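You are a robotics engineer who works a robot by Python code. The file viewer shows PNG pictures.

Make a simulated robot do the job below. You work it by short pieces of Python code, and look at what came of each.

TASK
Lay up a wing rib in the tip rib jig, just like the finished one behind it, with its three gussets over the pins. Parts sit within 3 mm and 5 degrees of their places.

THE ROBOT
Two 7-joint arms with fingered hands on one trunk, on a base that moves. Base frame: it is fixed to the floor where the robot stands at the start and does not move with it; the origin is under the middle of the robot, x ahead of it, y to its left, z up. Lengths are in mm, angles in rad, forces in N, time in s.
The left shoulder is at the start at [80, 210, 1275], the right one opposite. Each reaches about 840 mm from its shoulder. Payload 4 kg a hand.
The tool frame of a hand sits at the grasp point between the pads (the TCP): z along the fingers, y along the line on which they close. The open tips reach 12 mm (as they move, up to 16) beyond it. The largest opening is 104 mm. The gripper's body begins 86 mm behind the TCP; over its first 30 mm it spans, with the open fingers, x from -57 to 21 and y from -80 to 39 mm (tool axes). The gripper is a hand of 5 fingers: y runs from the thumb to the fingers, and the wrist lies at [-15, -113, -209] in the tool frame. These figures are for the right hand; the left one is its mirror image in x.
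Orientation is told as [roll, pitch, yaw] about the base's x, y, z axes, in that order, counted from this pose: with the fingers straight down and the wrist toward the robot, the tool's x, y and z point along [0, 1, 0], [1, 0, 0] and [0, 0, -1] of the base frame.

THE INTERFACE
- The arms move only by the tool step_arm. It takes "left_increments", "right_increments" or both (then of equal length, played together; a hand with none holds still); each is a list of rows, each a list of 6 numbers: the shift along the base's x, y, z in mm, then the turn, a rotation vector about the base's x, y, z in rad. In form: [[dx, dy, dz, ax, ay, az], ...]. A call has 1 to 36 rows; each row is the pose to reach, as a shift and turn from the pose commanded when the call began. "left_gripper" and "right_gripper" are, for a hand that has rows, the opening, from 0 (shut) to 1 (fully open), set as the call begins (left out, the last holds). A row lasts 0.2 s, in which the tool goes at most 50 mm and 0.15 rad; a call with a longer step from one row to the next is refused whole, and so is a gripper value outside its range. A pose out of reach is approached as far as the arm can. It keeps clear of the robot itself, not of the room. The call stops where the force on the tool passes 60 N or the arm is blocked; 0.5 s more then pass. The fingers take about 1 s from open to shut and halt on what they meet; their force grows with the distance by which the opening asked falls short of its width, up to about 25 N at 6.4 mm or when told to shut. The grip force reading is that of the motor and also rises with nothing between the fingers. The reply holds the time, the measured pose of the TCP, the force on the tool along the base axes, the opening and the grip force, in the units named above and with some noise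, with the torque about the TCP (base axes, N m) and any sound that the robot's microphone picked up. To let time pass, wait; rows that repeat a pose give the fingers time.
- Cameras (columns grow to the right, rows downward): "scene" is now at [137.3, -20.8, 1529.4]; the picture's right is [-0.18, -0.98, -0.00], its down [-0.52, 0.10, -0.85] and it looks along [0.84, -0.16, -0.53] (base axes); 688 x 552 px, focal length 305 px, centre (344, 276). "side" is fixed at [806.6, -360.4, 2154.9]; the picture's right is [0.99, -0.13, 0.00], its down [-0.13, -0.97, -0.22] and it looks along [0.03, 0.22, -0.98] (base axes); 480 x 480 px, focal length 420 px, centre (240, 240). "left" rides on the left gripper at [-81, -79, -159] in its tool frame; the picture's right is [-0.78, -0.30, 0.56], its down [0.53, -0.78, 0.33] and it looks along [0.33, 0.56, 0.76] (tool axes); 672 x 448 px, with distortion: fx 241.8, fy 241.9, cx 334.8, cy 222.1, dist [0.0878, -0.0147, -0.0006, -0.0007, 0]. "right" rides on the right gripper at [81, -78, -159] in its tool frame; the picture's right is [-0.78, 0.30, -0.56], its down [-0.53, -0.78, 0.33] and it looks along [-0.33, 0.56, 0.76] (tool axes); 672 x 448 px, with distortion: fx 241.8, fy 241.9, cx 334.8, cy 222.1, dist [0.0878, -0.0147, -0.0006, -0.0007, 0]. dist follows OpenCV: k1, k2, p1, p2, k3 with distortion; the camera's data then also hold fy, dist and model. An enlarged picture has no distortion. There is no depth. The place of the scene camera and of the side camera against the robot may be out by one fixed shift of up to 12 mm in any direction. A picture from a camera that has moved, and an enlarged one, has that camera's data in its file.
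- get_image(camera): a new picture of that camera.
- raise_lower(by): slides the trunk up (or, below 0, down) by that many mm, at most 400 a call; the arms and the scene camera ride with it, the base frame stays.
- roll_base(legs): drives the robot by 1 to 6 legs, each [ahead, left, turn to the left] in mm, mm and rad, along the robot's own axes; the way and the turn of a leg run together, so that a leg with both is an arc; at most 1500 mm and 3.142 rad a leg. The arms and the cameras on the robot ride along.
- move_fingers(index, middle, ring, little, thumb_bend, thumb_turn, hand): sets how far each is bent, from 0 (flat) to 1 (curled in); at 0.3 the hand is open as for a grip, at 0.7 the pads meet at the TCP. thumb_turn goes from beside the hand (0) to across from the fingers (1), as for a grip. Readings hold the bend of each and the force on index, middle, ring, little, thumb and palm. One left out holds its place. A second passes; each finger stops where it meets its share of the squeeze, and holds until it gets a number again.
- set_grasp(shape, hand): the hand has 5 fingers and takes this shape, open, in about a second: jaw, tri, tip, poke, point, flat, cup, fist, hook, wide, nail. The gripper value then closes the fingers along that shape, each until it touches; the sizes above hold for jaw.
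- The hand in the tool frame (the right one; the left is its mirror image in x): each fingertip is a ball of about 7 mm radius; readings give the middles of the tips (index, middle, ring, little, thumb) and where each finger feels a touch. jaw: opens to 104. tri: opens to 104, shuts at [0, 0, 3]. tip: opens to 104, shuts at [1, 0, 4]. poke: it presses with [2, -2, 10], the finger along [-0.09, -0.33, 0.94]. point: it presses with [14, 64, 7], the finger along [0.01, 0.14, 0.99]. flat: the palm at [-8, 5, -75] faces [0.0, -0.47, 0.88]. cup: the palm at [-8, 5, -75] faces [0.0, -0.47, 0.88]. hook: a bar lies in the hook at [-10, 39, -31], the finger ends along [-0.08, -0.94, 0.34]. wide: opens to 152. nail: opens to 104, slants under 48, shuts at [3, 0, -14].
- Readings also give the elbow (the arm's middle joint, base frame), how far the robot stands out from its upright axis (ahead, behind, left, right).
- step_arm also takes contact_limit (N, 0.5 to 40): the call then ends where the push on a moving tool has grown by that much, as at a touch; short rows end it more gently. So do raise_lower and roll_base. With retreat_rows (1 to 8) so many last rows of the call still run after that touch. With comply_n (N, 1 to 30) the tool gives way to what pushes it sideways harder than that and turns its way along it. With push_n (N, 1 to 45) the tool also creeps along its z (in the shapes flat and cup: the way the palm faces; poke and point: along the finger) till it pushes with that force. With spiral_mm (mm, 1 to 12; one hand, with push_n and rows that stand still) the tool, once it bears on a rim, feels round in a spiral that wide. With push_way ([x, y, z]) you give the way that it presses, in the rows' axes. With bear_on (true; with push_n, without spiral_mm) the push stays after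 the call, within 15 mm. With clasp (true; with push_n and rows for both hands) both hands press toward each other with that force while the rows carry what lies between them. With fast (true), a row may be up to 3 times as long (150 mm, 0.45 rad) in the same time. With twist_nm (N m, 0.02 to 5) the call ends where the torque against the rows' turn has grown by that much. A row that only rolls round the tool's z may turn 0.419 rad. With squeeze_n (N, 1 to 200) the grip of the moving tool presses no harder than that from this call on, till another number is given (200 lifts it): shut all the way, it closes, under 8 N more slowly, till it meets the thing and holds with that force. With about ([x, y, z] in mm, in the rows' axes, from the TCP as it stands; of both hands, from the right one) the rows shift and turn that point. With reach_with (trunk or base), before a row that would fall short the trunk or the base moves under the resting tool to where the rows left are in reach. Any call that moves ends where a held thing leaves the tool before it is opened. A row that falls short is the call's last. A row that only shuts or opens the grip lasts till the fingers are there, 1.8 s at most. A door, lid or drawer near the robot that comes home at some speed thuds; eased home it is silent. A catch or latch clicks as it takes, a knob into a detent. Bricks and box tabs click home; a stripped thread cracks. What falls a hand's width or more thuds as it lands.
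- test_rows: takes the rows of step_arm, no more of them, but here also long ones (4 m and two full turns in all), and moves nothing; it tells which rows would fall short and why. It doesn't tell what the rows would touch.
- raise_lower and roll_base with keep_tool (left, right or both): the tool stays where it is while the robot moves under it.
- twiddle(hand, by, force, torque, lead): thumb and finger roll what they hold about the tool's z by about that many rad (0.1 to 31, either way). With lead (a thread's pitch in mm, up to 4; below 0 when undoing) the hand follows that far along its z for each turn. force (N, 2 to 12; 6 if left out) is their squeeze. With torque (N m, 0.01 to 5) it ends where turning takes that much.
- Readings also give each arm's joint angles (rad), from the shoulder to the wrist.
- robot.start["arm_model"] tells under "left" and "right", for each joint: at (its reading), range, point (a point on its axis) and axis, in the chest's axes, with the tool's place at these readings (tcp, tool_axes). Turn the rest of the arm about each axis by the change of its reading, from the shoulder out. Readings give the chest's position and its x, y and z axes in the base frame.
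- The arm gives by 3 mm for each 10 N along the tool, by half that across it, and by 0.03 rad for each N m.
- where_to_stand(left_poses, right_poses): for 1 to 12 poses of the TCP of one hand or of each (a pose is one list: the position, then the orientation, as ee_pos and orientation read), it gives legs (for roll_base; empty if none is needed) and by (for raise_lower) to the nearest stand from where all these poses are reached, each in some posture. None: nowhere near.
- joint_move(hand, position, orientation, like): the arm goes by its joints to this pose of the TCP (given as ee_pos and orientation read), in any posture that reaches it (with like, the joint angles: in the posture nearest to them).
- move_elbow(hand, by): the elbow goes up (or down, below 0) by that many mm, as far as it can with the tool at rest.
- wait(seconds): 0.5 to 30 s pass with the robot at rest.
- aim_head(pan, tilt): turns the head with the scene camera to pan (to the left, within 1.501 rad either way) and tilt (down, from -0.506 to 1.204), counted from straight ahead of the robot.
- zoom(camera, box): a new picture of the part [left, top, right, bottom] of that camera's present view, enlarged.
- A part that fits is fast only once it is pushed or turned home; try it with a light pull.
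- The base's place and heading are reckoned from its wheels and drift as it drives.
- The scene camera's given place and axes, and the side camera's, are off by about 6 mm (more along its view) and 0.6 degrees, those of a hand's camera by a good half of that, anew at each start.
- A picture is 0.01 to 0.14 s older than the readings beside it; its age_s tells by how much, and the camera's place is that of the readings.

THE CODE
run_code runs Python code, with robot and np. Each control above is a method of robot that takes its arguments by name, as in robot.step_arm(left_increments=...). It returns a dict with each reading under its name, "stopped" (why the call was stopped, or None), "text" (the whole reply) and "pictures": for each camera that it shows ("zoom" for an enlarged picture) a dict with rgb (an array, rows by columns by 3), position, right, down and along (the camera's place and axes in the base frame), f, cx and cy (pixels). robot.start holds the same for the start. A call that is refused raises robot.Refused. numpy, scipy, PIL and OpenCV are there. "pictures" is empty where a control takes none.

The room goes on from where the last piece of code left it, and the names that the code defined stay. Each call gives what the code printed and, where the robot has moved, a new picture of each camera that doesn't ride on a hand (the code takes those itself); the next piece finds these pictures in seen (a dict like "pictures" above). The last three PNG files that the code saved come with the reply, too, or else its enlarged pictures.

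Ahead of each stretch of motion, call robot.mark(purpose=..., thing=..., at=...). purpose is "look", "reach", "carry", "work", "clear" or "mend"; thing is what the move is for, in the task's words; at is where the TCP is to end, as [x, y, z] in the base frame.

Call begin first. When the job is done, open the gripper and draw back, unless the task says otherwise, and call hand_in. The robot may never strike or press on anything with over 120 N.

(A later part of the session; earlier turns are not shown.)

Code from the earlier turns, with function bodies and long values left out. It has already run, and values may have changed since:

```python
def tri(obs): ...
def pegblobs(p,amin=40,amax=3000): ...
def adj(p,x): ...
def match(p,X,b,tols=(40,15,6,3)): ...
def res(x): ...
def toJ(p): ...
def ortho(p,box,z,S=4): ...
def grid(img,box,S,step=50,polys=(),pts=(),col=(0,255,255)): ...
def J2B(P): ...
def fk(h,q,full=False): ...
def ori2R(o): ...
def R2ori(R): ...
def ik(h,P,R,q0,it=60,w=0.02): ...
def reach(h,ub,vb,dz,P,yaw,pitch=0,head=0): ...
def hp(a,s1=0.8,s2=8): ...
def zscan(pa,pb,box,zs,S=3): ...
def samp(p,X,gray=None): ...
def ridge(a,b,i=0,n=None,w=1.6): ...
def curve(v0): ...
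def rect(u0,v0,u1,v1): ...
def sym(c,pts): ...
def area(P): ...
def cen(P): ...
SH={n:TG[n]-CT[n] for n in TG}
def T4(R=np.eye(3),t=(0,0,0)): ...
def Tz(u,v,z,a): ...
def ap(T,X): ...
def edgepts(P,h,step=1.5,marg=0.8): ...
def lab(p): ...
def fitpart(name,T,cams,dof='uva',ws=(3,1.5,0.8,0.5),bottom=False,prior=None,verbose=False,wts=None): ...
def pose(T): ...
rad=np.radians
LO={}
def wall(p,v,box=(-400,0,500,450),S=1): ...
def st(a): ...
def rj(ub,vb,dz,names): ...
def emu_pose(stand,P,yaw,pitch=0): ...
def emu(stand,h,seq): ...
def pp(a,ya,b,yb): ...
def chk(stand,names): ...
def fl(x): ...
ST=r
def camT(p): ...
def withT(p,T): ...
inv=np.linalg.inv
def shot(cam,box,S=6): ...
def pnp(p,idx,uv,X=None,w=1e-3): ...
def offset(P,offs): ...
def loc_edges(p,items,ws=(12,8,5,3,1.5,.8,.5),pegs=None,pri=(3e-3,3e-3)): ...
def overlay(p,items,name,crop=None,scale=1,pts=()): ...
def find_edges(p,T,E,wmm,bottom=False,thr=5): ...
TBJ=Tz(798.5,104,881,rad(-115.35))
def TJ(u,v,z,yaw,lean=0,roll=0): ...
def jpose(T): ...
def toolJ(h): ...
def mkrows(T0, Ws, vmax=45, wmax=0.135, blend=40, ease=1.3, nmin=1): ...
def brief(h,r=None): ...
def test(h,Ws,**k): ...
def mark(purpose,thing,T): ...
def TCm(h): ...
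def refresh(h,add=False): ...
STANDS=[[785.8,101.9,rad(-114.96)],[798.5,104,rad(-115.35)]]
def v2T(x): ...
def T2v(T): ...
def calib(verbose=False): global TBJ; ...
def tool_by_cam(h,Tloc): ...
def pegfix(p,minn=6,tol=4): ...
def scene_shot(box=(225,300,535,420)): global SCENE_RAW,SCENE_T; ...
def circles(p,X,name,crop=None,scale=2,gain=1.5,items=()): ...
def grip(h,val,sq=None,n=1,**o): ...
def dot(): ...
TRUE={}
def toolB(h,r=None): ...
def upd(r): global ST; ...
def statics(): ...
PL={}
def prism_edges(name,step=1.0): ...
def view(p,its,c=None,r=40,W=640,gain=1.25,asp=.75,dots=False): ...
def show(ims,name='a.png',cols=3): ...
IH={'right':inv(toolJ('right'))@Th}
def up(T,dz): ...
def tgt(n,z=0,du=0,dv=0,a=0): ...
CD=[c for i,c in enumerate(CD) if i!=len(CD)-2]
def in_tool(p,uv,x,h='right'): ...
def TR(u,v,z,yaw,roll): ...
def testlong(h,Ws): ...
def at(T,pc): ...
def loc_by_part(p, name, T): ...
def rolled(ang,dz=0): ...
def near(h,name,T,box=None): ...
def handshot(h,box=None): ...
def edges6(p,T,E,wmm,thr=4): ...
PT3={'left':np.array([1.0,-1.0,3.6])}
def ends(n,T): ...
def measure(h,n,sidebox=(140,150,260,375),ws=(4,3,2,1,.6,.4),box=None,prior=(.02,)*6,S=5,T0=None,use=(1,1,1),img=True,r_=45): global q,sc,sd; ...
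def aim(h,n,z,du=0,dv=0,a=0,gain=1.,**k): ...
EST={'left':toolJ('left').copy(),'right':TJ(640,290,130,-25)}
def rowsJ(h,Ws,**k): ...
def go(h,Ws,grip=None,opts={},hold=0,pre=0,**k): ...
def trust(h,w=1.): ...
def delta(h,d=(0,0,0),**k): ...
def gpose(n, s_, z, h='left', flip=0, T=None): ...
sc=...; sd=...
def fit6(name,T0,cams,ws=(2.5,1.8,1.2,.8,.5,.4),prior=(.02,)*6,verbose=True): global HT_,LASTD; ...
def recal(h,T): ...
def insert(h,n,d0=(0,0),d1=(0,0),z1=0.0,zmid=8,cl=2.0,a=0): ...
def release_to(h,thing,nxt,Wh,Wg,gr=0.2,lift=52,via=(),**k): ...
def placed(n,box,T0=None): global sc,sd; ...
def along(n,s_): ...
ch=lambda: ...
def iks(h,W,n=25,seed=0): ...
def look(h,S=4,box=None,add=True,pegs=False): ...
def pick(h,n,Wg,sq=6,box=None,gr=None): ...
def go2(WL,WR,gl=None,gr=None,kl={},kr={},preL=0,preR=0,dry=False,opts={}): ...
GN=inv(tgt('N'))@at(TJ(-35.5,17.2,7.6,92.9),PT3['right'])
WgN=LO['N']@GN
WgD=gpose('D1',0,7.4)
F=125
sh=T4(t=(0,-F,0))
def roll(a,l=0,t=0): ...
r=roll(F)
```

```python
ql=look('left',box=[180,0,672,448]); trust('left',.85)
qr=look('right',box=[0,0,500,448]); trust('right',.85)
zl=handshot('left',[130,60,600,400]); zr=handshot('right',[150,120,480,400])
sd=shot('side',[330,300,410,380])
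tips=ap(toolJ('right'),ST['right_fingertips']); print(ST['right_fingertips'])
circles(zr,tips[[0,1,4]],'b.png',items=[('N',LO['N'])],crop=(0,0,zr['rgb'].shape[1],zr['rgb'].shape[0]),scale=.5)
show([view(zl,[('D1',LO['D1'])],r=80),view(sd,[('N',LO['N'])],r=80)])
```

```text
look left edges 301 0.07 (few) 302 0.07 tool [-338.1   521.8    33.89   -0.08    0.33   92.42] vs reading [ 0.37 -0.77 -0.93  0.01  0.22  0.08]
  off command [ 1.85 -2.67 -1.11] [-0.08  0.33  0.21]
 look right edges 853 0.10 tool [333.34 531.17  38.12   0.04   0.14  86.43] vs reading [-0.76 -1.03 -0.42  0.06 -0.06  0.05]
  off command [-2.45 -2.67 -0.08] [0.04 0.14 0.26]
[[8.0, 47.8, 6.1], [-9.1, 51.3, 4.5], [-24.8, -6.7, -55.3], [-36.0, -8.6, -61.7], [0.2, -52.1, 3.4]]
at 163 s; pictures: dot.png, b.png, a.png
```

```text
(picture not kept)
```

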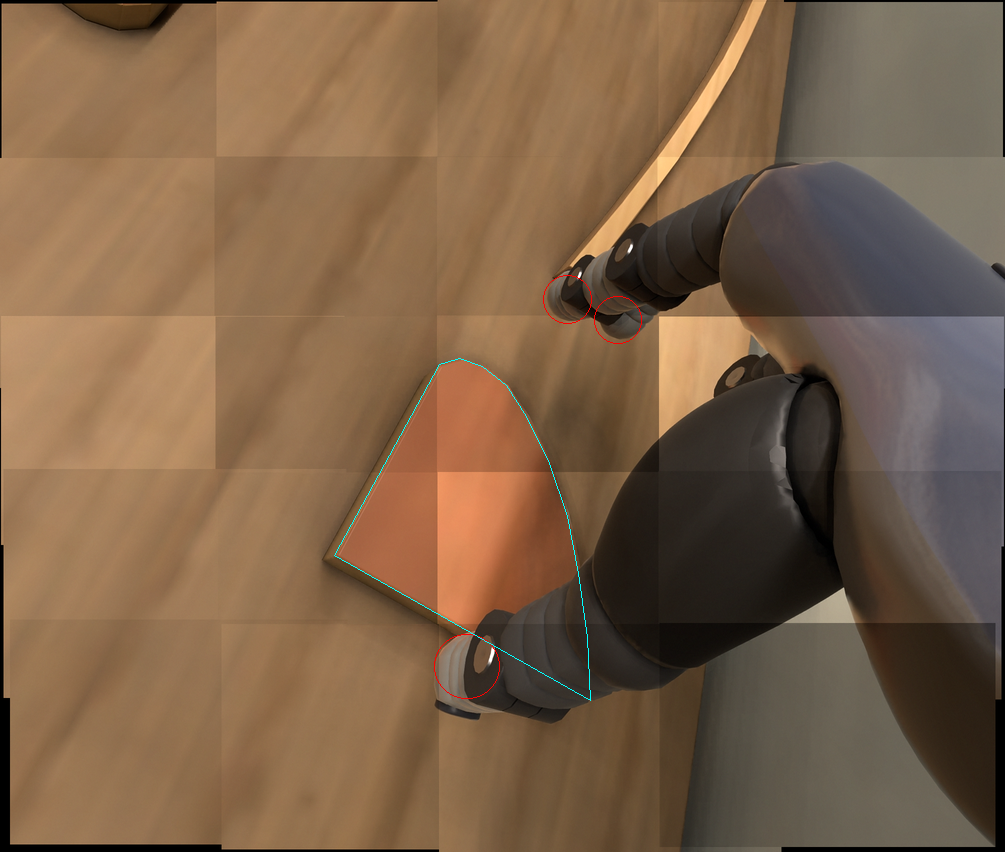

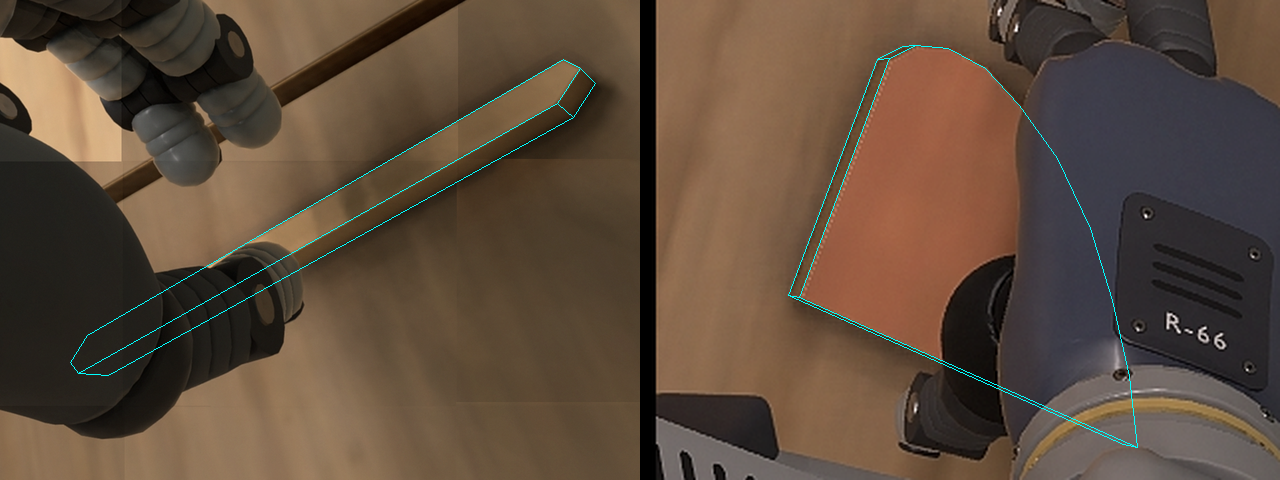

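```python
WgN=LO['N']@inv(tgt('N'))@at(TJ(-35.5,17.2,8.4,92.9),np.array([0,-1.0,3.6]))
r=go2([up(WgD,15),WgD],[up(WgN,18),WgN],gl=.21,kl=dict(vmax=16,blend=8),kr=dict(vmax=16,blend=8))
ql=look('left',box=[180,0,672,448],add=False); trust('left',.8); print((inv(WgD)@toolJ('left'))[:3,3])
qr=look('right',box=[0,0,500,448]); trust('right',.8); print((inv(WgN)@toolJ('right'))[:3,3])
zr=handshot('right',[200,150,430,370]); tips=ap(toolJ('right'),ST['right_fingertips']); print(ST['right_fingertips'],ap(tgt('N')@inv(LO['N']),tips[[0,1,4]]))
circles(zr,tips[[0,1,4]],'b.png',items=[('N',LO['N'])],crop=(0,0,zr['rgb'].shape[1],zr['rgb'].shape[0]),scale=.5)
```

```text
left t=165.6 stop: None J [-341.58  511.66   -5.19   -0.01    0.06   92.41] F [ 1.21  0.24 -0.8 ] open 21.6 gf 0.0 ff [0.1, 0.0, 0.1, 0.1, 0.0, 0.1] chestz 1357.8
right t=165.6 stop: None J [333.61 525.05  -5.34   0.02   0.07  86.38] F [-0.58  0.06 -0.2 ] open 91.7 gf 0.0 ff [0.1, 0.1, 0.0, 0.1, 0.0, 0.1] chestz 1357.8
 look left edges 217 0.05 (few) 217 0.06 tool [-340.48  512.04   -5.32   -0.01    0.09   92.33] vs reading [ 1.1   0.37 -0.14  0.    0.03 -0.07]
  off command [ 1.85 -1.12  1.68] [-0.01  0.09 -0.05]
[ 1.19 -1.8  -1.68]
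 look right edges 613 0.10 tool [332.73 523.07  -4.67   0.04   0.07  86.46] vs reading [-0.87 -1.97  0.67  0.02  0.01  0.08]
  off command [-0.12 -1.01  1.33] [0.04 0.07 0.12]
[ 1.02  0.05 -1.33]
[[8.0, 47.8, 6.1], [-9.1, 51.3, 4.5], [-24.8, -6.7, -55.3], [-36.0, -8.6, -61.7], [0.2, -52.1, 3.4]] [[-83.82   5.62   7.28]
 [-88.21  22.51   8.86]
 [ 15.53  18.67   9.9 ]]
at 166 s; pictures: scene, side, dot.png, b.png
```

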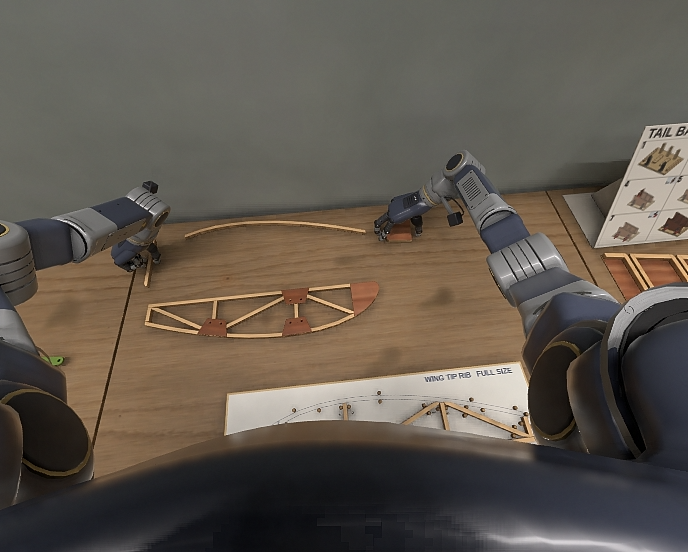

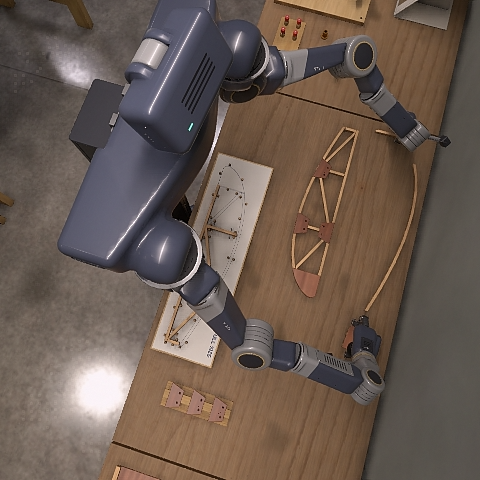

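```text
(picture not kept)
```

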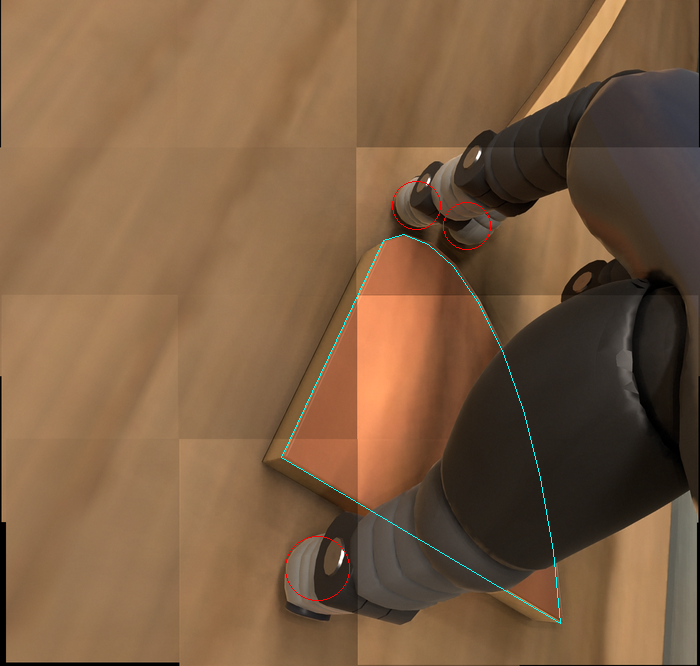

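```python
r=go2([WgD],[up(WgN,-.5)])
ql=look('left',box=[180,0,672,448],add=False); Tl=toolJ('left').copy(); print((inv(WgD)@Tl)[:3,3])
qr=look('right',box=[0,0,500,448],add=False); Tr=toolJ('right').copy(); print((inv(WgN)@Tr)[:3,3])
T0D=LO.pop('D1'); T0N=LO.pop('N')
z6=[[0.]*6]
r=upd(robot.step_arm(left_increments=z6*5,right_increments=z6*5,left_gripper=0.,right_gripper=0.,squeeze_n=7)); brief('left'); brief('right'); print(r['left_fingertips'],r['right_fingertips'])
TRUE['left']=Tl; TRUE['right']=Tr
zl=handshot('left',[130,60,600,400]); zr=handshot('right',[200,150,430,370]); sd=shot('side',[330,300,410,380])
TD=fit6('D1',T0D,[zl],ws=(4,3,2,1,.6,.4),prior=(.05,.05,3,.2,.2,.02)); IH['left']=inv(Tl)@TD
TN=fit6('N',T0N,[zr,sd],ws=(3,2,1,.6,.4),prior=(.05,.05,.3,.1,.1,.02)); IH['right']=inv(Tr)@TN
print(ap(tgt('N')@inv(IH['right']),ST['right_fingertips'])[[0,1,4]])
show([view(zl,[('D1',TD)],r=80),view(zr,[('N',TN)],r=70)])
```

```text
left t=166.3 stop: None J [-343.38  513.58   -5.98   -0.15   -0.39   92.36] F [-0.59 -0.39  0.3 ] open 21.6 gf 0.1 ff [0.0, 0.0, 0.0, 0.0, 0.1, 0.0] chestz 1357.8
right t=166.3 stop: None J [332.99 526.66  -6.77  -0.     0.12  86.36] F [-0.94  0.11 -0.3 ] open 91.7 gf 0.1 ff [0.1, 0.0, 0.0, 0.1, 0.0, 0.1] chestz 1357.8
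 look left edges 201 0.05 (few) 198 0.05 tool [-342.08  512.44   -6.76   -0.15   -0.29   92.36] vs reading [ 1.31 -1.14 -0.77  0.01  0.1   0.  ]
[ 0.72 -0.22 -0.24]
 look right edges 603 0.10 tool [332.68 524.57  -6.76   0.06   0.18  86.46] vs reading [-0.31 -2.09  0.01  0.06  0.05  0.1 ]
[-0.47  0.2   0.76]
left t=168.8 stop: None J [-343.4   513.56   -5.86   -0.14   -0.38   92.37] F [ 0.57 -0.28  0.5 ] open 5.9 gf 7.1 ff [3.1, 2.8, 0.0, 0.0, 5.9, 0.0] chestz 1357.8
right t=168.8 stop: None J [333.04 526.67  -6.89  -0.01   0.13  86.36] F [-0.75  0.42  0.5 ] open 44.1 gf 6.6 ff [0.0, 0.2, 0.1, 0.0, 0.2, 0.0] chestz 1357.8
[[-8.7, 8.7, 4.4], [9.5, 9.5, 4.1], [25.3, -5.1, -64.7], [36.8, -5.8, -70.6], [-0.4, -9.9, 1.8]] [[8.6, 39.0, 5.0], [-8.8, 25.1, 3.1], [-24.9, -4.9, -65.4], [-36.5, -5.8, -69.8], [0.9, -20.6, 1.3]]
 fit D1 [-342.66  513.06  -18.     -1.09    0.91  120.59] sd [0.11 0.1  0.1  0.41 0.95 0.44] | left [85 42  5] 0.04
 fit N [341.38 538.35 -17.78  -2.09   1.42  -4.35] sd [0.32 0.42 0.87 1.77 1.63 0.84] | right [6 0 0] 0.10 ; side [14  0  0] 0.76
[[-76.58  10.3    4.07]
 [-62.97  27.81   6.88]
 [-17.2   18.66   9.46]]
at 169 s; pictures: scene, side, dot.png, a.png
```

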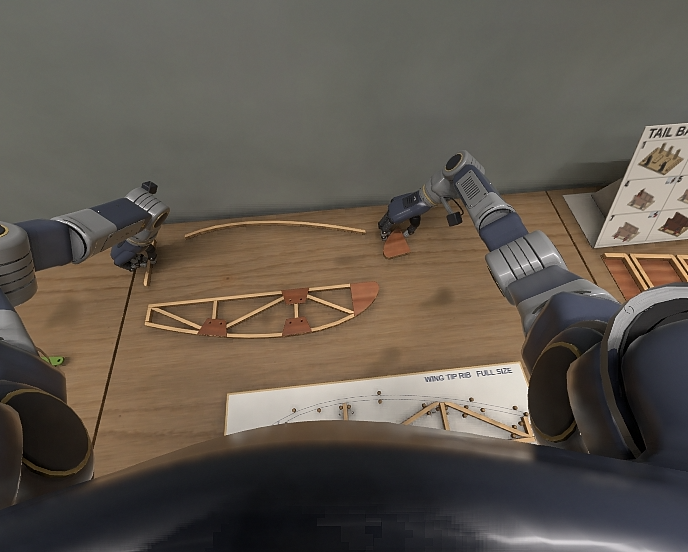

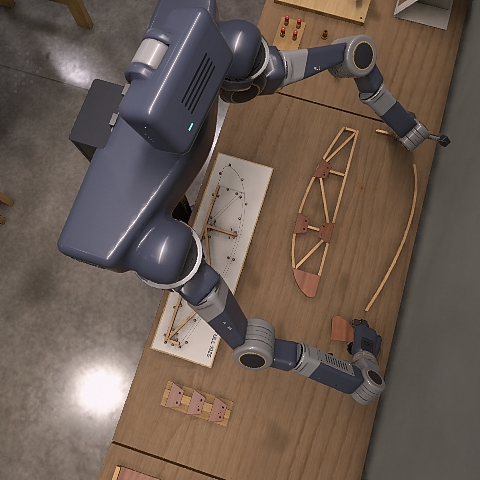

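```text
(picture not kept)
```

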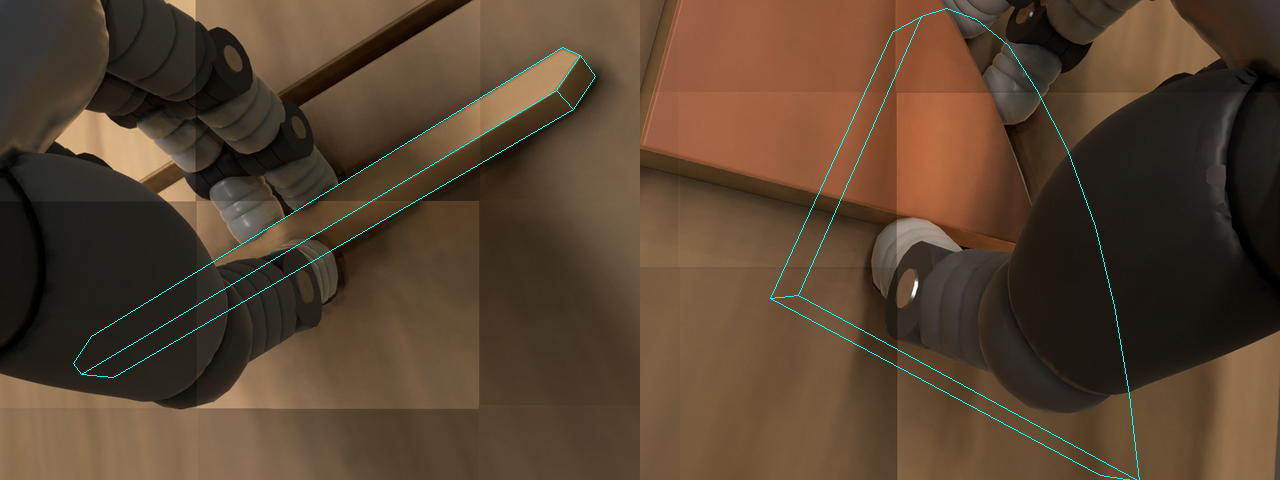

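```python
sd=shot('side',[310,295,390,375]); zr=handshot('right',[100,100,430,370])
best=None
for a in(-10,-15,-20,-25,-30):
    for du in(-6,0,6):
        for dv in(-6,0,6):
            T=fitpart('N',Tz(325+du,497+dv,-18,rad(a)),[sd],ws=(6,4,2,1))
            n_=find_edges(sd,T,edgepts(SH['N'],12),.5)[2].sum()
            if best is None or n_>best[0]: best=(n_,T)
TN=fitpart('N',best[1],[sd,zr],ws=(1.5,1,.5),verbose=True); print(best[0],pose(TN))
show([view(sd,[('N',TN)],r=70),view(zr,[('N',TN)],r=70)])
```

```text
132 mad 0.33 {0: 0.32, 3: -0.03, 4: -0.11, 5: 0.02, 6: 0.01, 7: -0.12, 8: -0.64, 9: -1.08, 10: -0.59}
   134 mad 0.13 {0: -0.05, 1: 0.28, 2: 0.42, 3: 0.39, 4: 0.23, 5: 0.19, 6: 0.27, 8: 0.2, 9: -0.0, 10: 0.09}
131 [321.   494.1  -18.     0.     0.    11.12]
at 169 s; pictures: a.png
```

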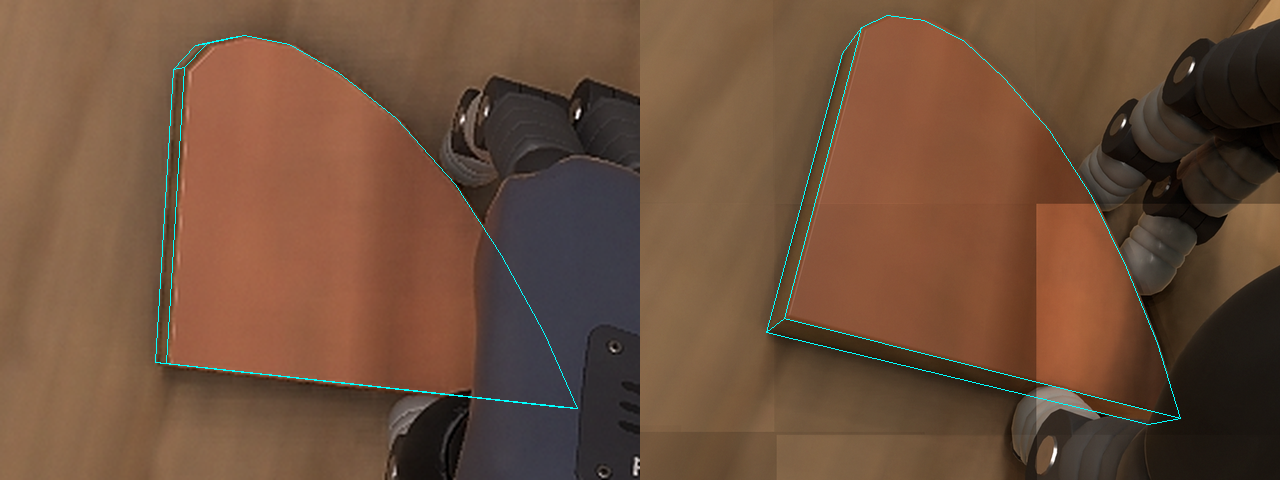

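```python
LO['N']=TN; IH.pop('right')
PT=np.array([0.3,-0.5,3.6])
GNt=at(TJ(-36,17.0,8.2,91.5,lean=2.0),PT)   # in the jig's target frame; the lean lowers the thumb
print(ap(GNt,[[0,41,4],[0,-42,2.5]]))
WgN=LO['N']@inv(tgt('N'))@GNt; print(jpose(WgN))
mark('mend','nose block that slid out of the grip',WgN)
Ws=[up(EST['right'],30),up(WgN,42)]
t=test('right',Ws+[WgN],blend=15); print(t)
if t.startswith('every'):
    r=go('right',Ws,grip=.8,pre=1,blend=15,vmax=25)
    r=upd(robot.set_grasp(shape='tip',hand='right'))
    qr=look('right',box=[0,0,500,448]); trust('right',.8); brief('left')
    sd=shot('side',[310,295,390,375]); T=fitpart('N',TN,[qr,sd],ws=(1.5,1,.5)); print(pose(T))
    show([view(qr,[('N',TN)],r=70)])
```

```text
[[-77.48  16.21   9.25]
 [  5.49  18.39   7.85]]
[317.9  476.42  -6.18   2.     0.   102.62]
every row is in reach
right t=171.0 stop: None J [320.12 479.61  36.71   2.01  -0.43 102.35] F [ 0.36 -0.05  0.7 ] open 83.3 gf 0.0 ff [0.0, 0.1, 0.0, 0.0, 0.0, 0.0] chestz 1357.8
 look right edges 1395 0.08 tool [319.69 477.05  36.25   2.05  -0.29 102.33] vs reading [-0.06 -2.99 -0.16  0.    0.05  0.02]
  off command [1.79 0.63 0.44] [ 0.05 -0.29 -0.29]
left t=171.9 stop: None J [-343.35  513.47   -5.86   -0.15   -0.38   92.37] F [-0.24 -0.66  0.3 ] open 5.9 gf 7.3 ff [3.1, 3.0, 0.0, 0.1, 5.9, 0.0] chestz 1357.8
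[319.33 489.45 -18.     0.     0.    10.32]
at 172 s; pictures: scene, side, dot.png, a.png
```

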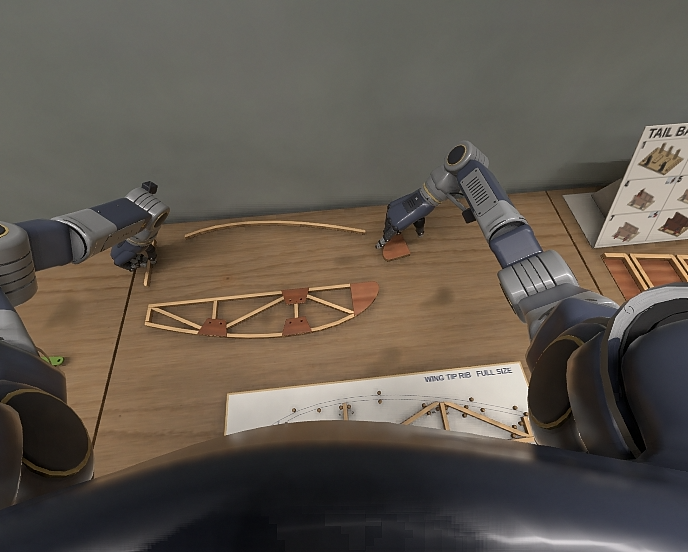

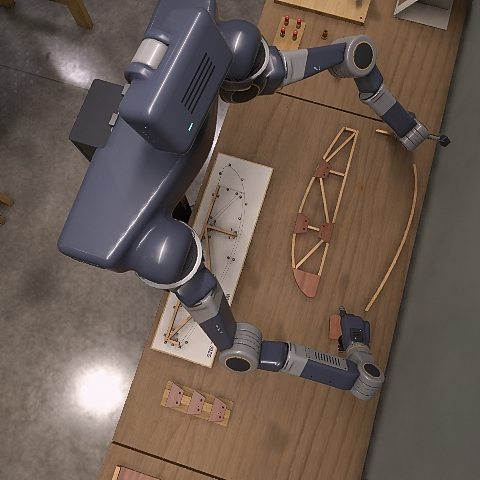

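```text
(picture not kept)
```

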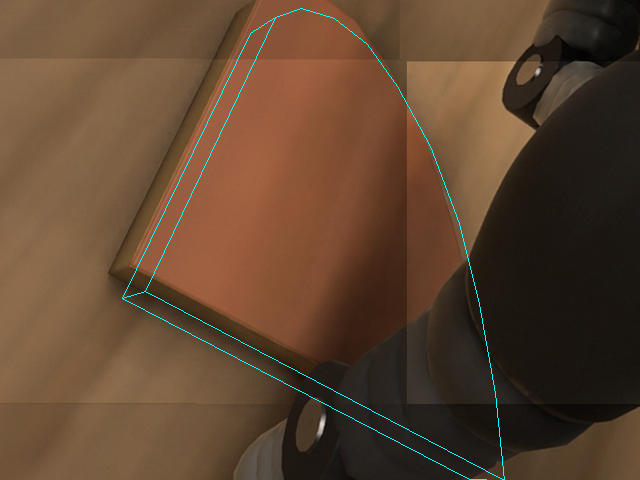

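```python
CD.pop(); del LO['N']; E0=EST['right'].copy(); TRUE.pop('right')
qr=look('right',box=[0,0,500,448]); EST['right']=toolJ('right').copy()
TN=fitpart('N',T,[qr,sd],ws=(3,2,1.5,1,.5),verbose=True); print(pose(TN)); LO['N']=TN
WgN=LO['N']@inv(tgt('N'))@GNt
r=go('right',[up(WgN,16),WgN],grip=.78,vmax=10,blend=8)
qr=look('right',box=[0,0,500,448],add=False); trust('right')
zr=handshot('right',[180,130,430,380]); tips=ap(toolJ('right'),ST['right_fingertips']); print(ST['right_fingertips'],ap(tgt('N')@inv(LO['N']),tips[[0,4]]))
circles(zr,tips[[0,4]],'b.png',items=[('N',LO['N'])],crop=(0,0,zr['rgb'].shape[1],zr['rgb'].shape[0]),scale=.6)
sd=shot('side',[310,295,390,375]); circles(sd,tips[[0,4]],'a.png',items=[('N',LO['N'])],crop=(100,100,330,340),scale=3.5,gain=1.3)
```

```text
look right edges 1383 0.08 tool [319.69 477.05  36.25   2.05  -0.29 102.33] vs reading [-0.06 -2.99 -0.16  0.    0.05  0.02]
   117 mad 0.16 {0: 0.27, 3: 0.27, 4: 0.21, 5: 0.21, 6: 0.22, 7: 0.13, 8: 0.0, 9: -0.26, 10: 0.1}
   82 mad 0.12 {0: -0.09, 6: 0.07, 7: 0.16, 8: -0.1, 9: -0.36, 10: -0.12}
[318.98 488.21 -18.     0.     0.    11.44]
right t=173.7 stop: None J [314.77 471.99  -6.01   2.23   0.23 102.74] F [0.59 0.16 0.8 ] open 82.0 gf 0.0 ff [0.0, 0.0, 0.0, 0.0, 0.0, 0.1] chestz 1357.8
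 look right edges 1465 0.08 tool [314.83 469.76  -5.66   2.22   0.24 102.84] vs reading [ 0.05 -2.23  0.35 -0.01  0.01  0.1 ]
  off command [-1.15 -0.76  0.53] [ 0.22  0.24 -0.1 ]
[[0.6, 47.5, 4.7], [-9.2, -3.7, -47.2], [-25.0, -7.3, -54.6], [-36.4, -7.7, -62.5], [-0.5, -47.7, 2.6]] [[-85.28  15.     9.48]
 [  9.87  18.41   7.89]]
at 174 s; pictures: scene, side, dot.png, b.png, a.png
```

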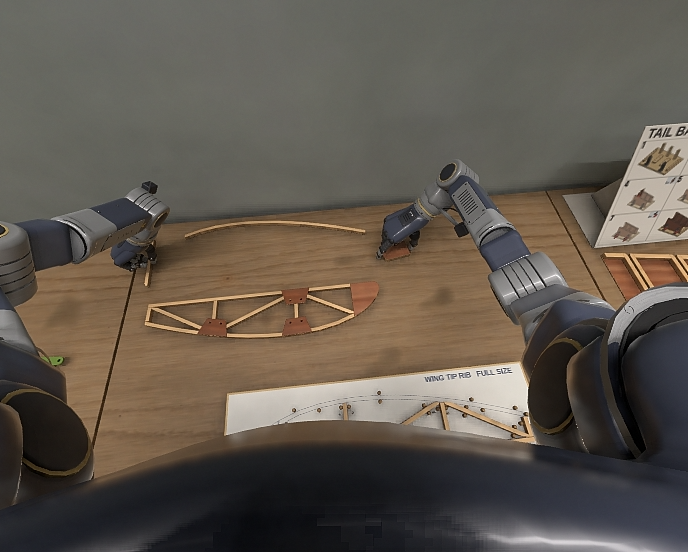

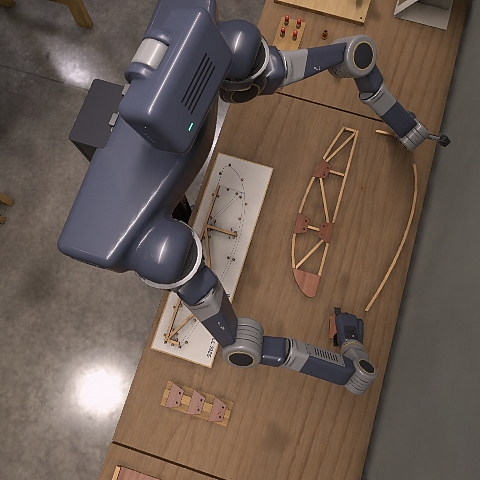

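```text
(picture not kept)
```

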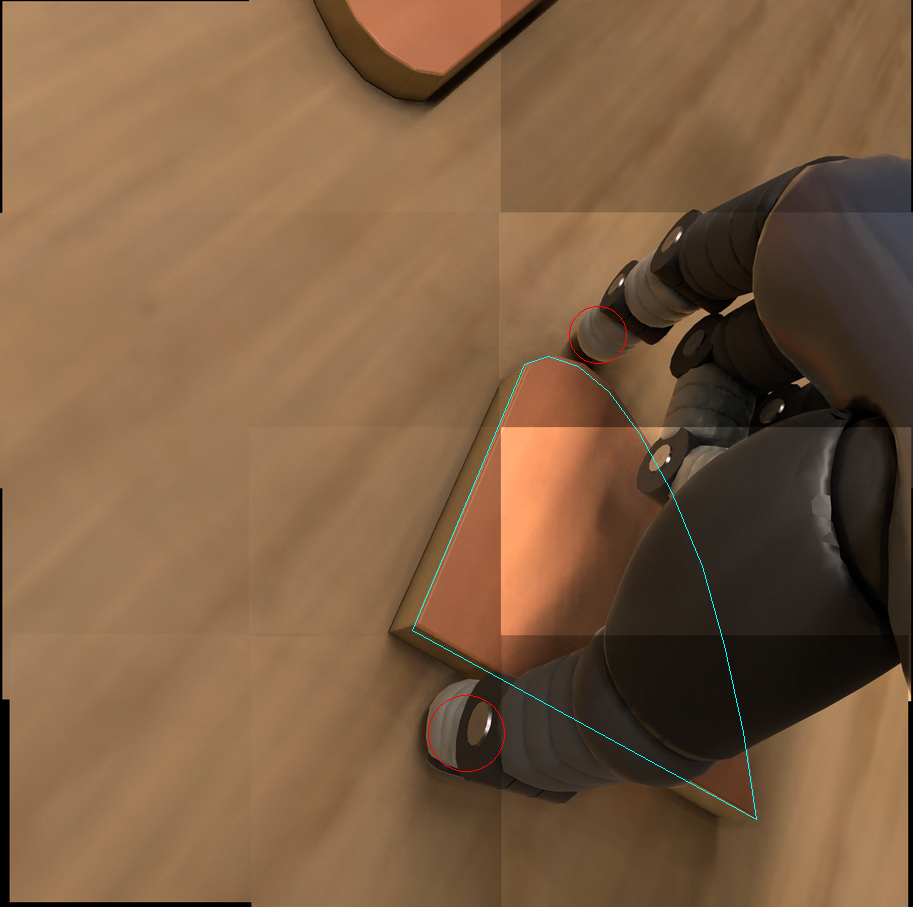

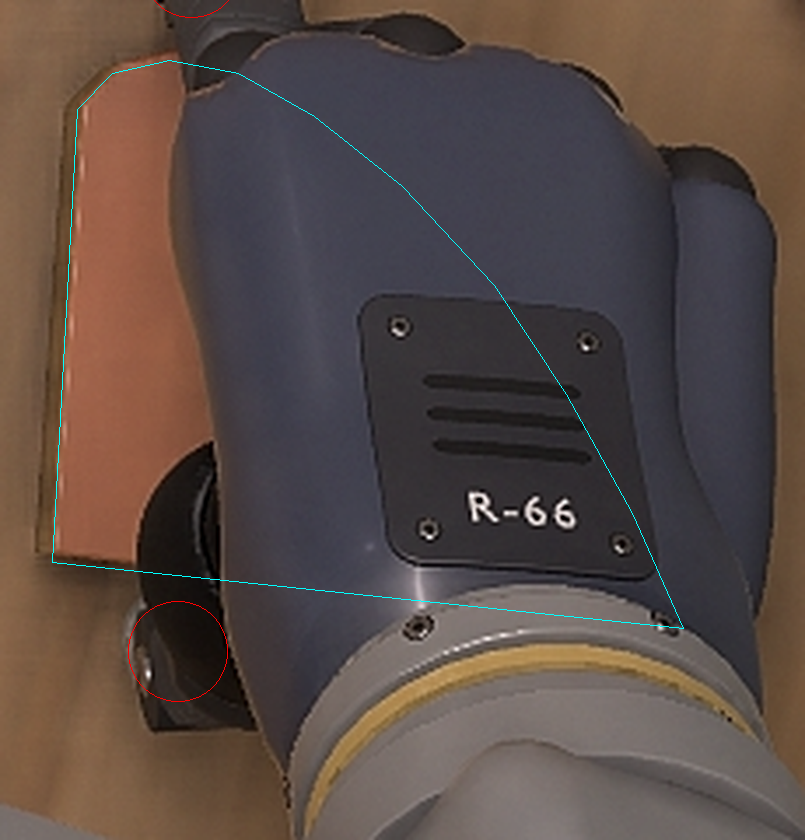

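```python
del LO['N']; TRUE.pop('right'); qr=look('right',box=[0,0,500,448],add=False); EST['right']=toolJ('right').copy(); zr=withT(zr,camT(qr))
TN=fitpart('N',TN,[zr,sd],ws=(2,1.5,1,.5),verbose=True); print(pose(TN))
Dn=tgt('N')@inv(TN); tp=ap(Dn@toolJ('right'),ST['right_fingertips'])[[0,4]]; print(tp)
want=np.array([-36.0,17.2]); e=np.r_[want-tp[:,:2].mean(0),0]; e[1]=(16.2-tp[0,1]); e=inv(Dn)[:3,:3]@e; print(e)
if np.linalg.norm(e)>1.0: r=delta('right',e*.9+[0,0,-.3])
Tr=EST['right'].copy()
r=grip('right',.615,sq=6,n=3)
qr=look('right',box=[0,0,500,448],add=False); EST['right']=toolJ('right').copy()
zr=handshot('right',[180,130,430,380]); sd=shot('side',[310,295,390,375])
TN=fitpart('N',TN,[zr,sd],ws=(3,2,1.5,1,.5),verbose=True); print(pose(TN)); IH['right']=inv(toolJ('right'))@TN
print(ap(tgt('N')@inv(IH['right']),ST['right_fingertips'])[[0,4]])
show([view(zr,[('N',TN)],r=70),view(sd,[('N',TN)],r=70)])
```

```text
look right edges 1438 0.08 tool [314.81 469.74  -5.67   2.22   0.24 102.84] vs reading [ 0.04 -2.25  0.34 -0.01  0.01  0.1 ]
   75 mad 0.08 {0: 0.08, 1: 0.43, 4: 0.09, 5: 0.3, 6: 0.23, 8: 0.26, 9: -0.18, 10: 0.05}
   60 mad 0.22 {0: -0.34, 7: -0.02, 8: 0.18, 9: -0.14, 10: -0.21}
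[318.29 488.04 -18.     0.     0.    10.77]
[[-84.36  14.38   9.47]
 [ 10.75  18.91   7.88]]
[0.45 1.94 0.  ]
right t=174.2 stop: None J [313.97 473.48  -6.65   2.22   0.22 102.73] F [-0.15 -0.62  0.  ] open 83.9 gf 0.1 ff [0.0, 0.1, 0.1, 0.0, 0.0, 0.0] chestz 1357.8
right t=175.9 stop: None J [314.06 474.07  -6.31   2.22   0.22 102.73] F [ 0.22 -0.01  0.9 ] open 67.6 gf 6.0 ff [5.4, 0.1, 0.0, 0.0, 5.4, 0.1] chestz 1357.8
  tips [[0.4, 40.4, 4.8], [-8.9, -4.4, -55.0], [-24.6, -7.6, -63.6], [-35.8, -7.2, -67.8], [-0.4, -42.3, 3.2]]
 look right edges 1431 0.08 tool [314.61 471.7   -6.22   2.2    0.23 102.83] vs reading [ 0.55 -2.37  0.1  -0.01  0.01  0.1 ]
   71 mad 0.04 {0: 0.07, 1: 0.35, 5: 0.47, 7: 0.06, 8: 0.14, 9: -0.02, 10: 0.03}
   62 mad 0.15 {0: -0.27, 7: -0.42, 8: 0.01, 9: -0.05, 10: -0.13}
[318.24 488.06 -18.     0.     0.    11.17]
[[-77.19  17.1    8.54]
 [  5.46  20.28   6.96]]
at 176 s; pictures: scene, side, dot.png, a.png
```

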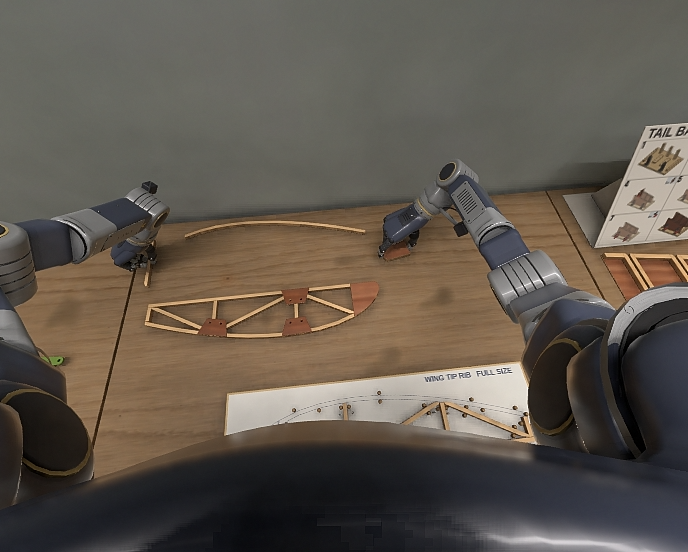

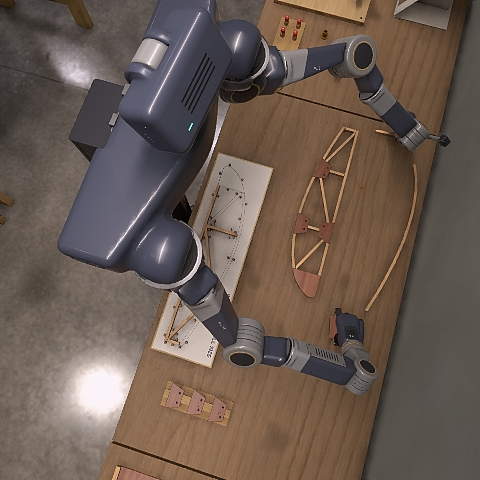

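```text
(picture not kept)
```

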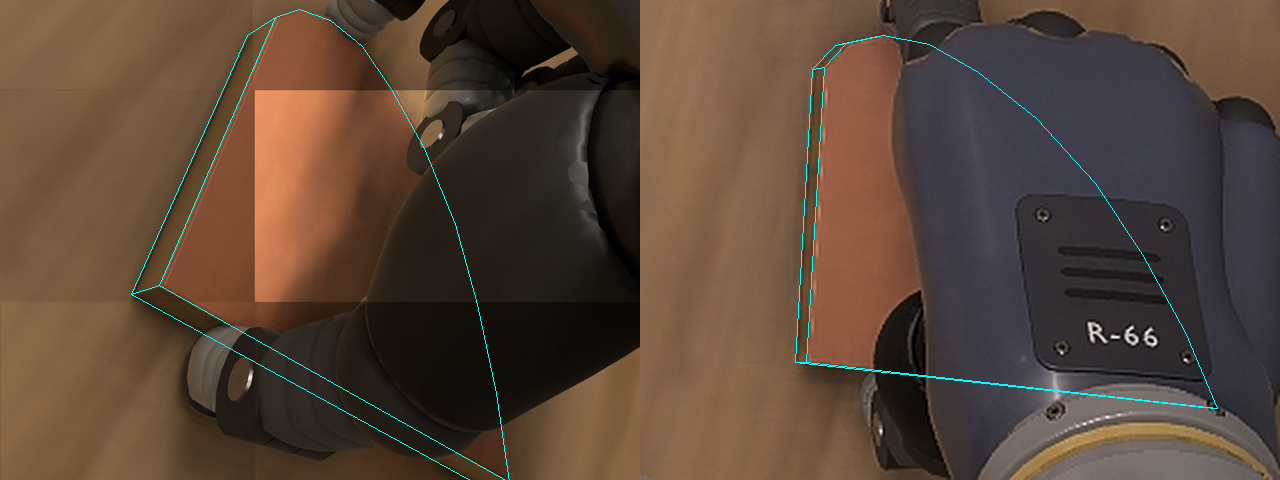

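```python
mark('carry','front diagonal and nose block',tgt('D1')@inv(IH['left']))
r=go2([up(EST['left'],14)],[up(EST['right'],14)],kl=dict(vmax=7,ease=.5),kr=dict(vmax=7,ease=.5))
qr=look('right',box=[0,0,500,448],add=False)
zr=handshot('right',[180,130,430,380]); sd=shot('side',[310,295,390,375])
T=fit6('N',toolJ('right')@IH['right'],[zr,sd],ws=(3,2,1.5,1,.5)); print(pose(inv(IH['right'])@inv(toolJ('right'))@T))
show([view(zr,[('N',T)],r=70),view(sd,[('N',T)],r=70)])
```

```text
left t=177.0 stop: None J [-344.69  513.58    7.19   -0.15   -0.37   92.4 ] F [-0.08  0.18  0.  ] open 4.9 gf 7.2 ff [3.0, 3.2, 0.0, 0.0, 6.2, 0.0] chestz 1357.4
right t=177.0 stop: None J [316.31 473.44   8.67   2.11   0.22 103.28] F [-0.1   1.39  0.4 ] open 67.6 gf 6.2 ff [5.4, 0.0, 0.0, 0.1, 5.5, 0.1] chestz 1357.4
 look right edges 1416 0.08 tool [315.54 471.76   8.66   2.12   0.22 103.31] vs reading [-0.77 -1.68 -0.01  0.02 -0.    0.02]
 fit N [318.77 487.97  -3.72  -2.53   0.35  11.96] sd [0.13 0.1  0.33 0.28 0.29 0.09] | right [69 44 11] 0.03 ; side [55 30  0] 0.19
[-0.3  -0.12 -0.61 -2.54  0.43  0.31]
at 177 s; pictures: scene, side, dot.png, a.png
```

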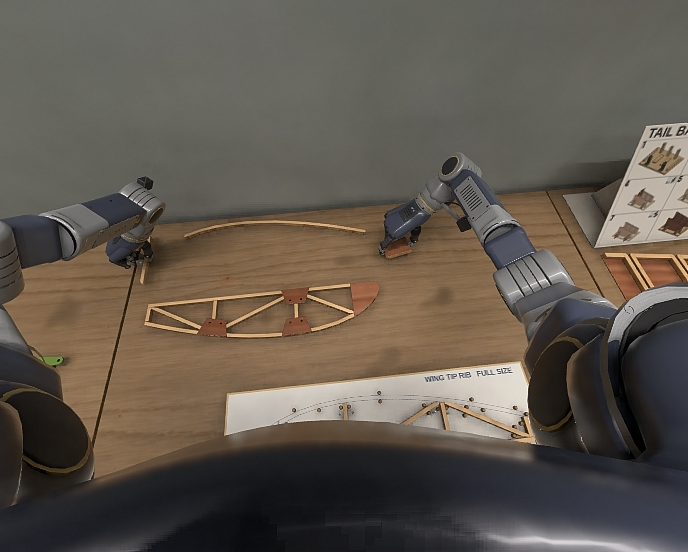

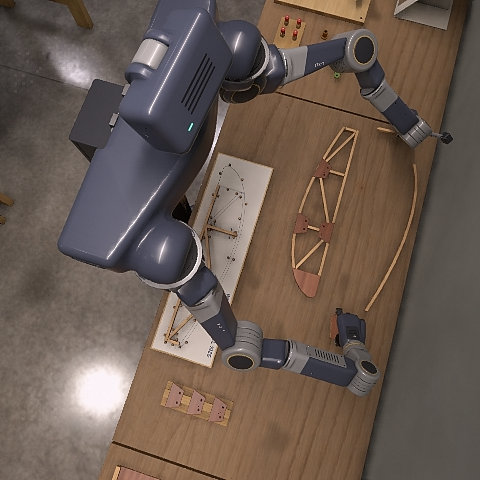

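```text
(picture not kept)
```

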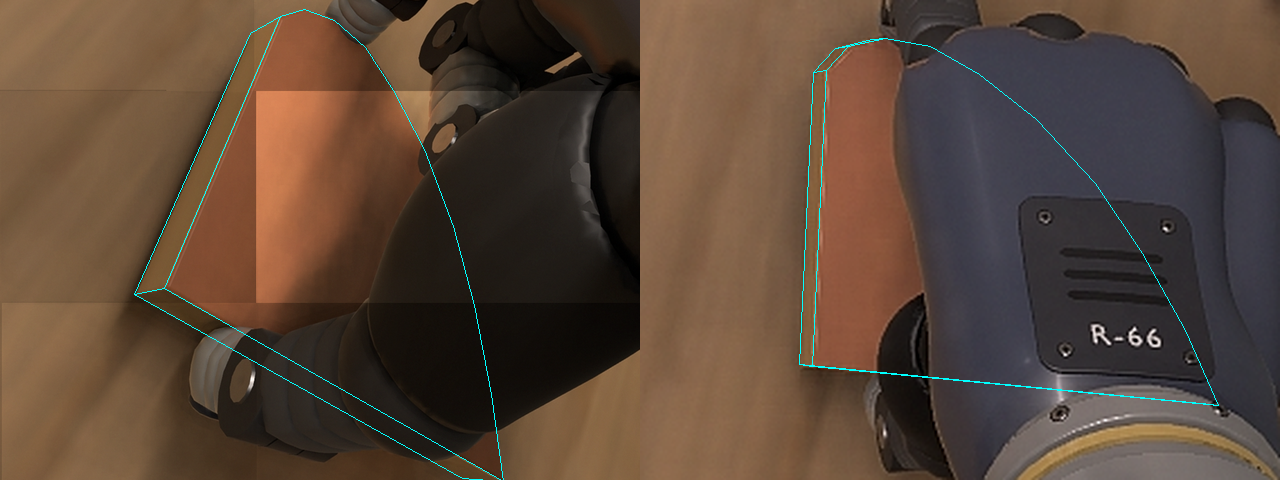

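```python
IH['right']=inv(toolJ('right'))@T; I0=IH['right'].copy(); trust('right')
mark('carry','nose block',tgt('N')@inv(IH['right']))
r=go2([T4(t=(25,-25,48))@EST['left']],[T4(t=(-25,-25,55))@EST['right']],kl=dict(vmax=25),kr=dict(vmax=25))
r=roll(-130); brief('left'); brief('right')
qr=look('right',box=[0,0,500,448]); trust('right')
zr=handshot('right',[180,130,430,380]); sd=shot('side',[250,270,350,370])
T=fit6('N',toolJ('right')@IH['right'],[zr,sd],ws=(5,4,3,2,1.5,1,.5)); print(pose(inv(I0)@inv(toolJ('right'))@T))
show([view(zr,[('N',T)],r=70),view(sd,[('N',T)],r=70)])
```

```text
off command [0.93 0.06 0.88] [-0.08 -0.01  0.48]
left t=178.2 stop: None J [-318.66  488.41   54.66   -0.07   -0.39   92.41] F [ 0.73  0.56 -0.8 ] open 4.9 gf 7.3 ff [3.0, 3.1, 0.0, 0.0, 6.2, 0.0] chestz 1357.4
right t=178.2 stop: None J [290.8  446.59  61.97   2.01   0.28 103.32] F [-0.53  0.19 -0.5 ] open 67.6 gf 5.7 ff [5.4, 0.0, 0.0, 0.0, 5.5, 0.0] chestz 1357.4
rolled None [  -0.18 -134.58    0.      0.      0.     -0.34] [ 115.34 -176.4  -879.47]
left t=180.1 stop: None J [-319.71  352.75   54.48   -0.09   -0.39   92.37] F [-0.98  1.86 -0.1 ] open 4.9 gf 7.1 ff [3.0, 3.2, 0.0, 0.0, 6.2, 0.0] chestz 1357.0
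right t=180.1 stop: None J [290.61 310.24  62.23   2.12   0.13 103.2 ] F [-0.3   0.41 -0.3 ] open 67.6 gf 5.7 ff [5.3, 0.1, 0.1, 0.1, 5.3, 0.0] chestz 1357.0
 look right edges 1162 0.07 tool [290.34 308.91  62.73   2.13   0.19 103.33] vs reading [-0.27 -1.34  0.5   0.02  0.06  0.13]
  off command [-2.7  -1.52 -0.93] [ 0.01 -0.03  0.36]
 fit N [293.14 325.16  49.47  -3.15   0.63  12.15] sd [0.15 0.13 0.37 0.31 0.34 0.11] | right [64 45 10] 0.05 ; side [45  0  0] 0.23
[-0.4   0.15 -0.88 -0.65  0.26  0.18]
at 180 s; pictures: scene, side, dot.png, a.png
```

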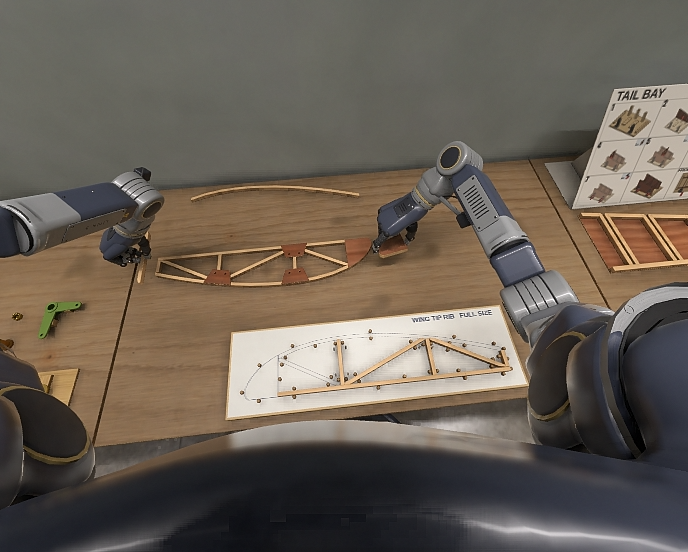

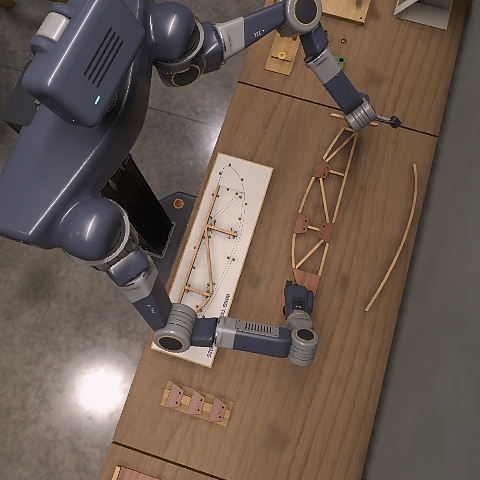

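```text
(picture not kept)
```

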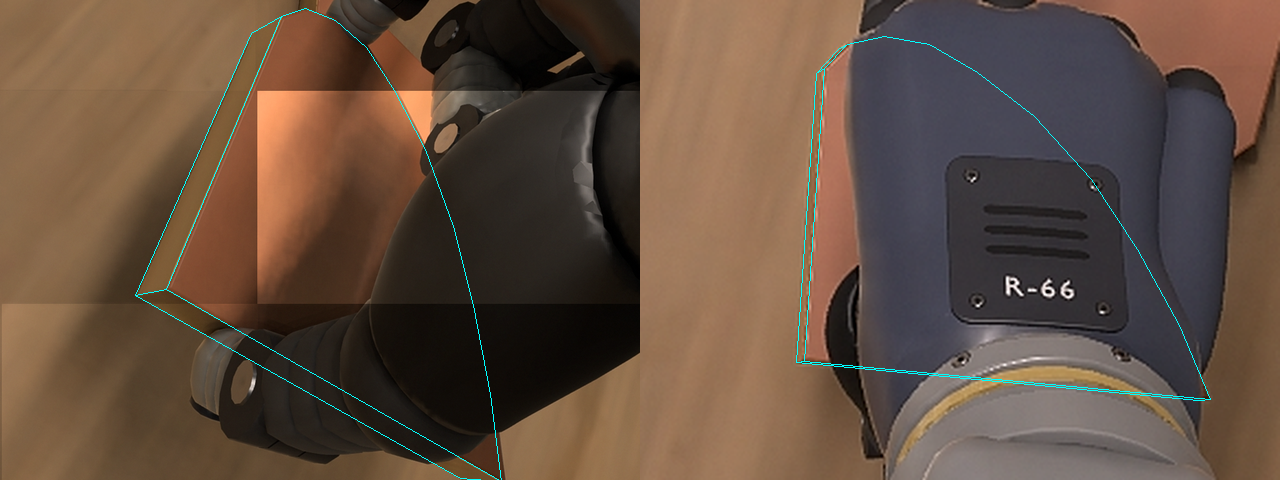

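```python
IH['right']=inv(toolJ('right'))@T; I0=IH['right'].copy()
EST['left'][:3,3]+=[-1,-1.5,0]
W=tgt('D1',21,*along('D1',-1.))@inv(IH['left']); print(jpose(W))
Ws=[up(W,30),W]; t=test('left',Ws,blend=24,vmax=42); print(t)
if t.startswith('every'):
    mark('carry','front diagonal',tgt('D1')@inv(IH['left']))
    r=go('left',Ws,blend=24,vmax=42,hold=1); print(r['left_joint angles'],ap(inv(TBJ),r['left_elbow'])); brief('right')
    Th=measure('left','D1',sidebox=(190,170,270,250),r_=95); trust('left',.75)
```

```text
[ 65.81  43.37  32.22   1.24  -0.57 -28.25]
left hand would fall short: row 10, 11, 12, 13, 14, 15, 16, 17, 18 (row 10: joint 3, 5 at its end (1 is at the shoulder); short by 18.0 mm and 0.087 rad; another posture of the arm reaches the last pose; with reach_with the robot looks for a place from which the rows are in reach)
at 180 s; pictures: scene, side
```

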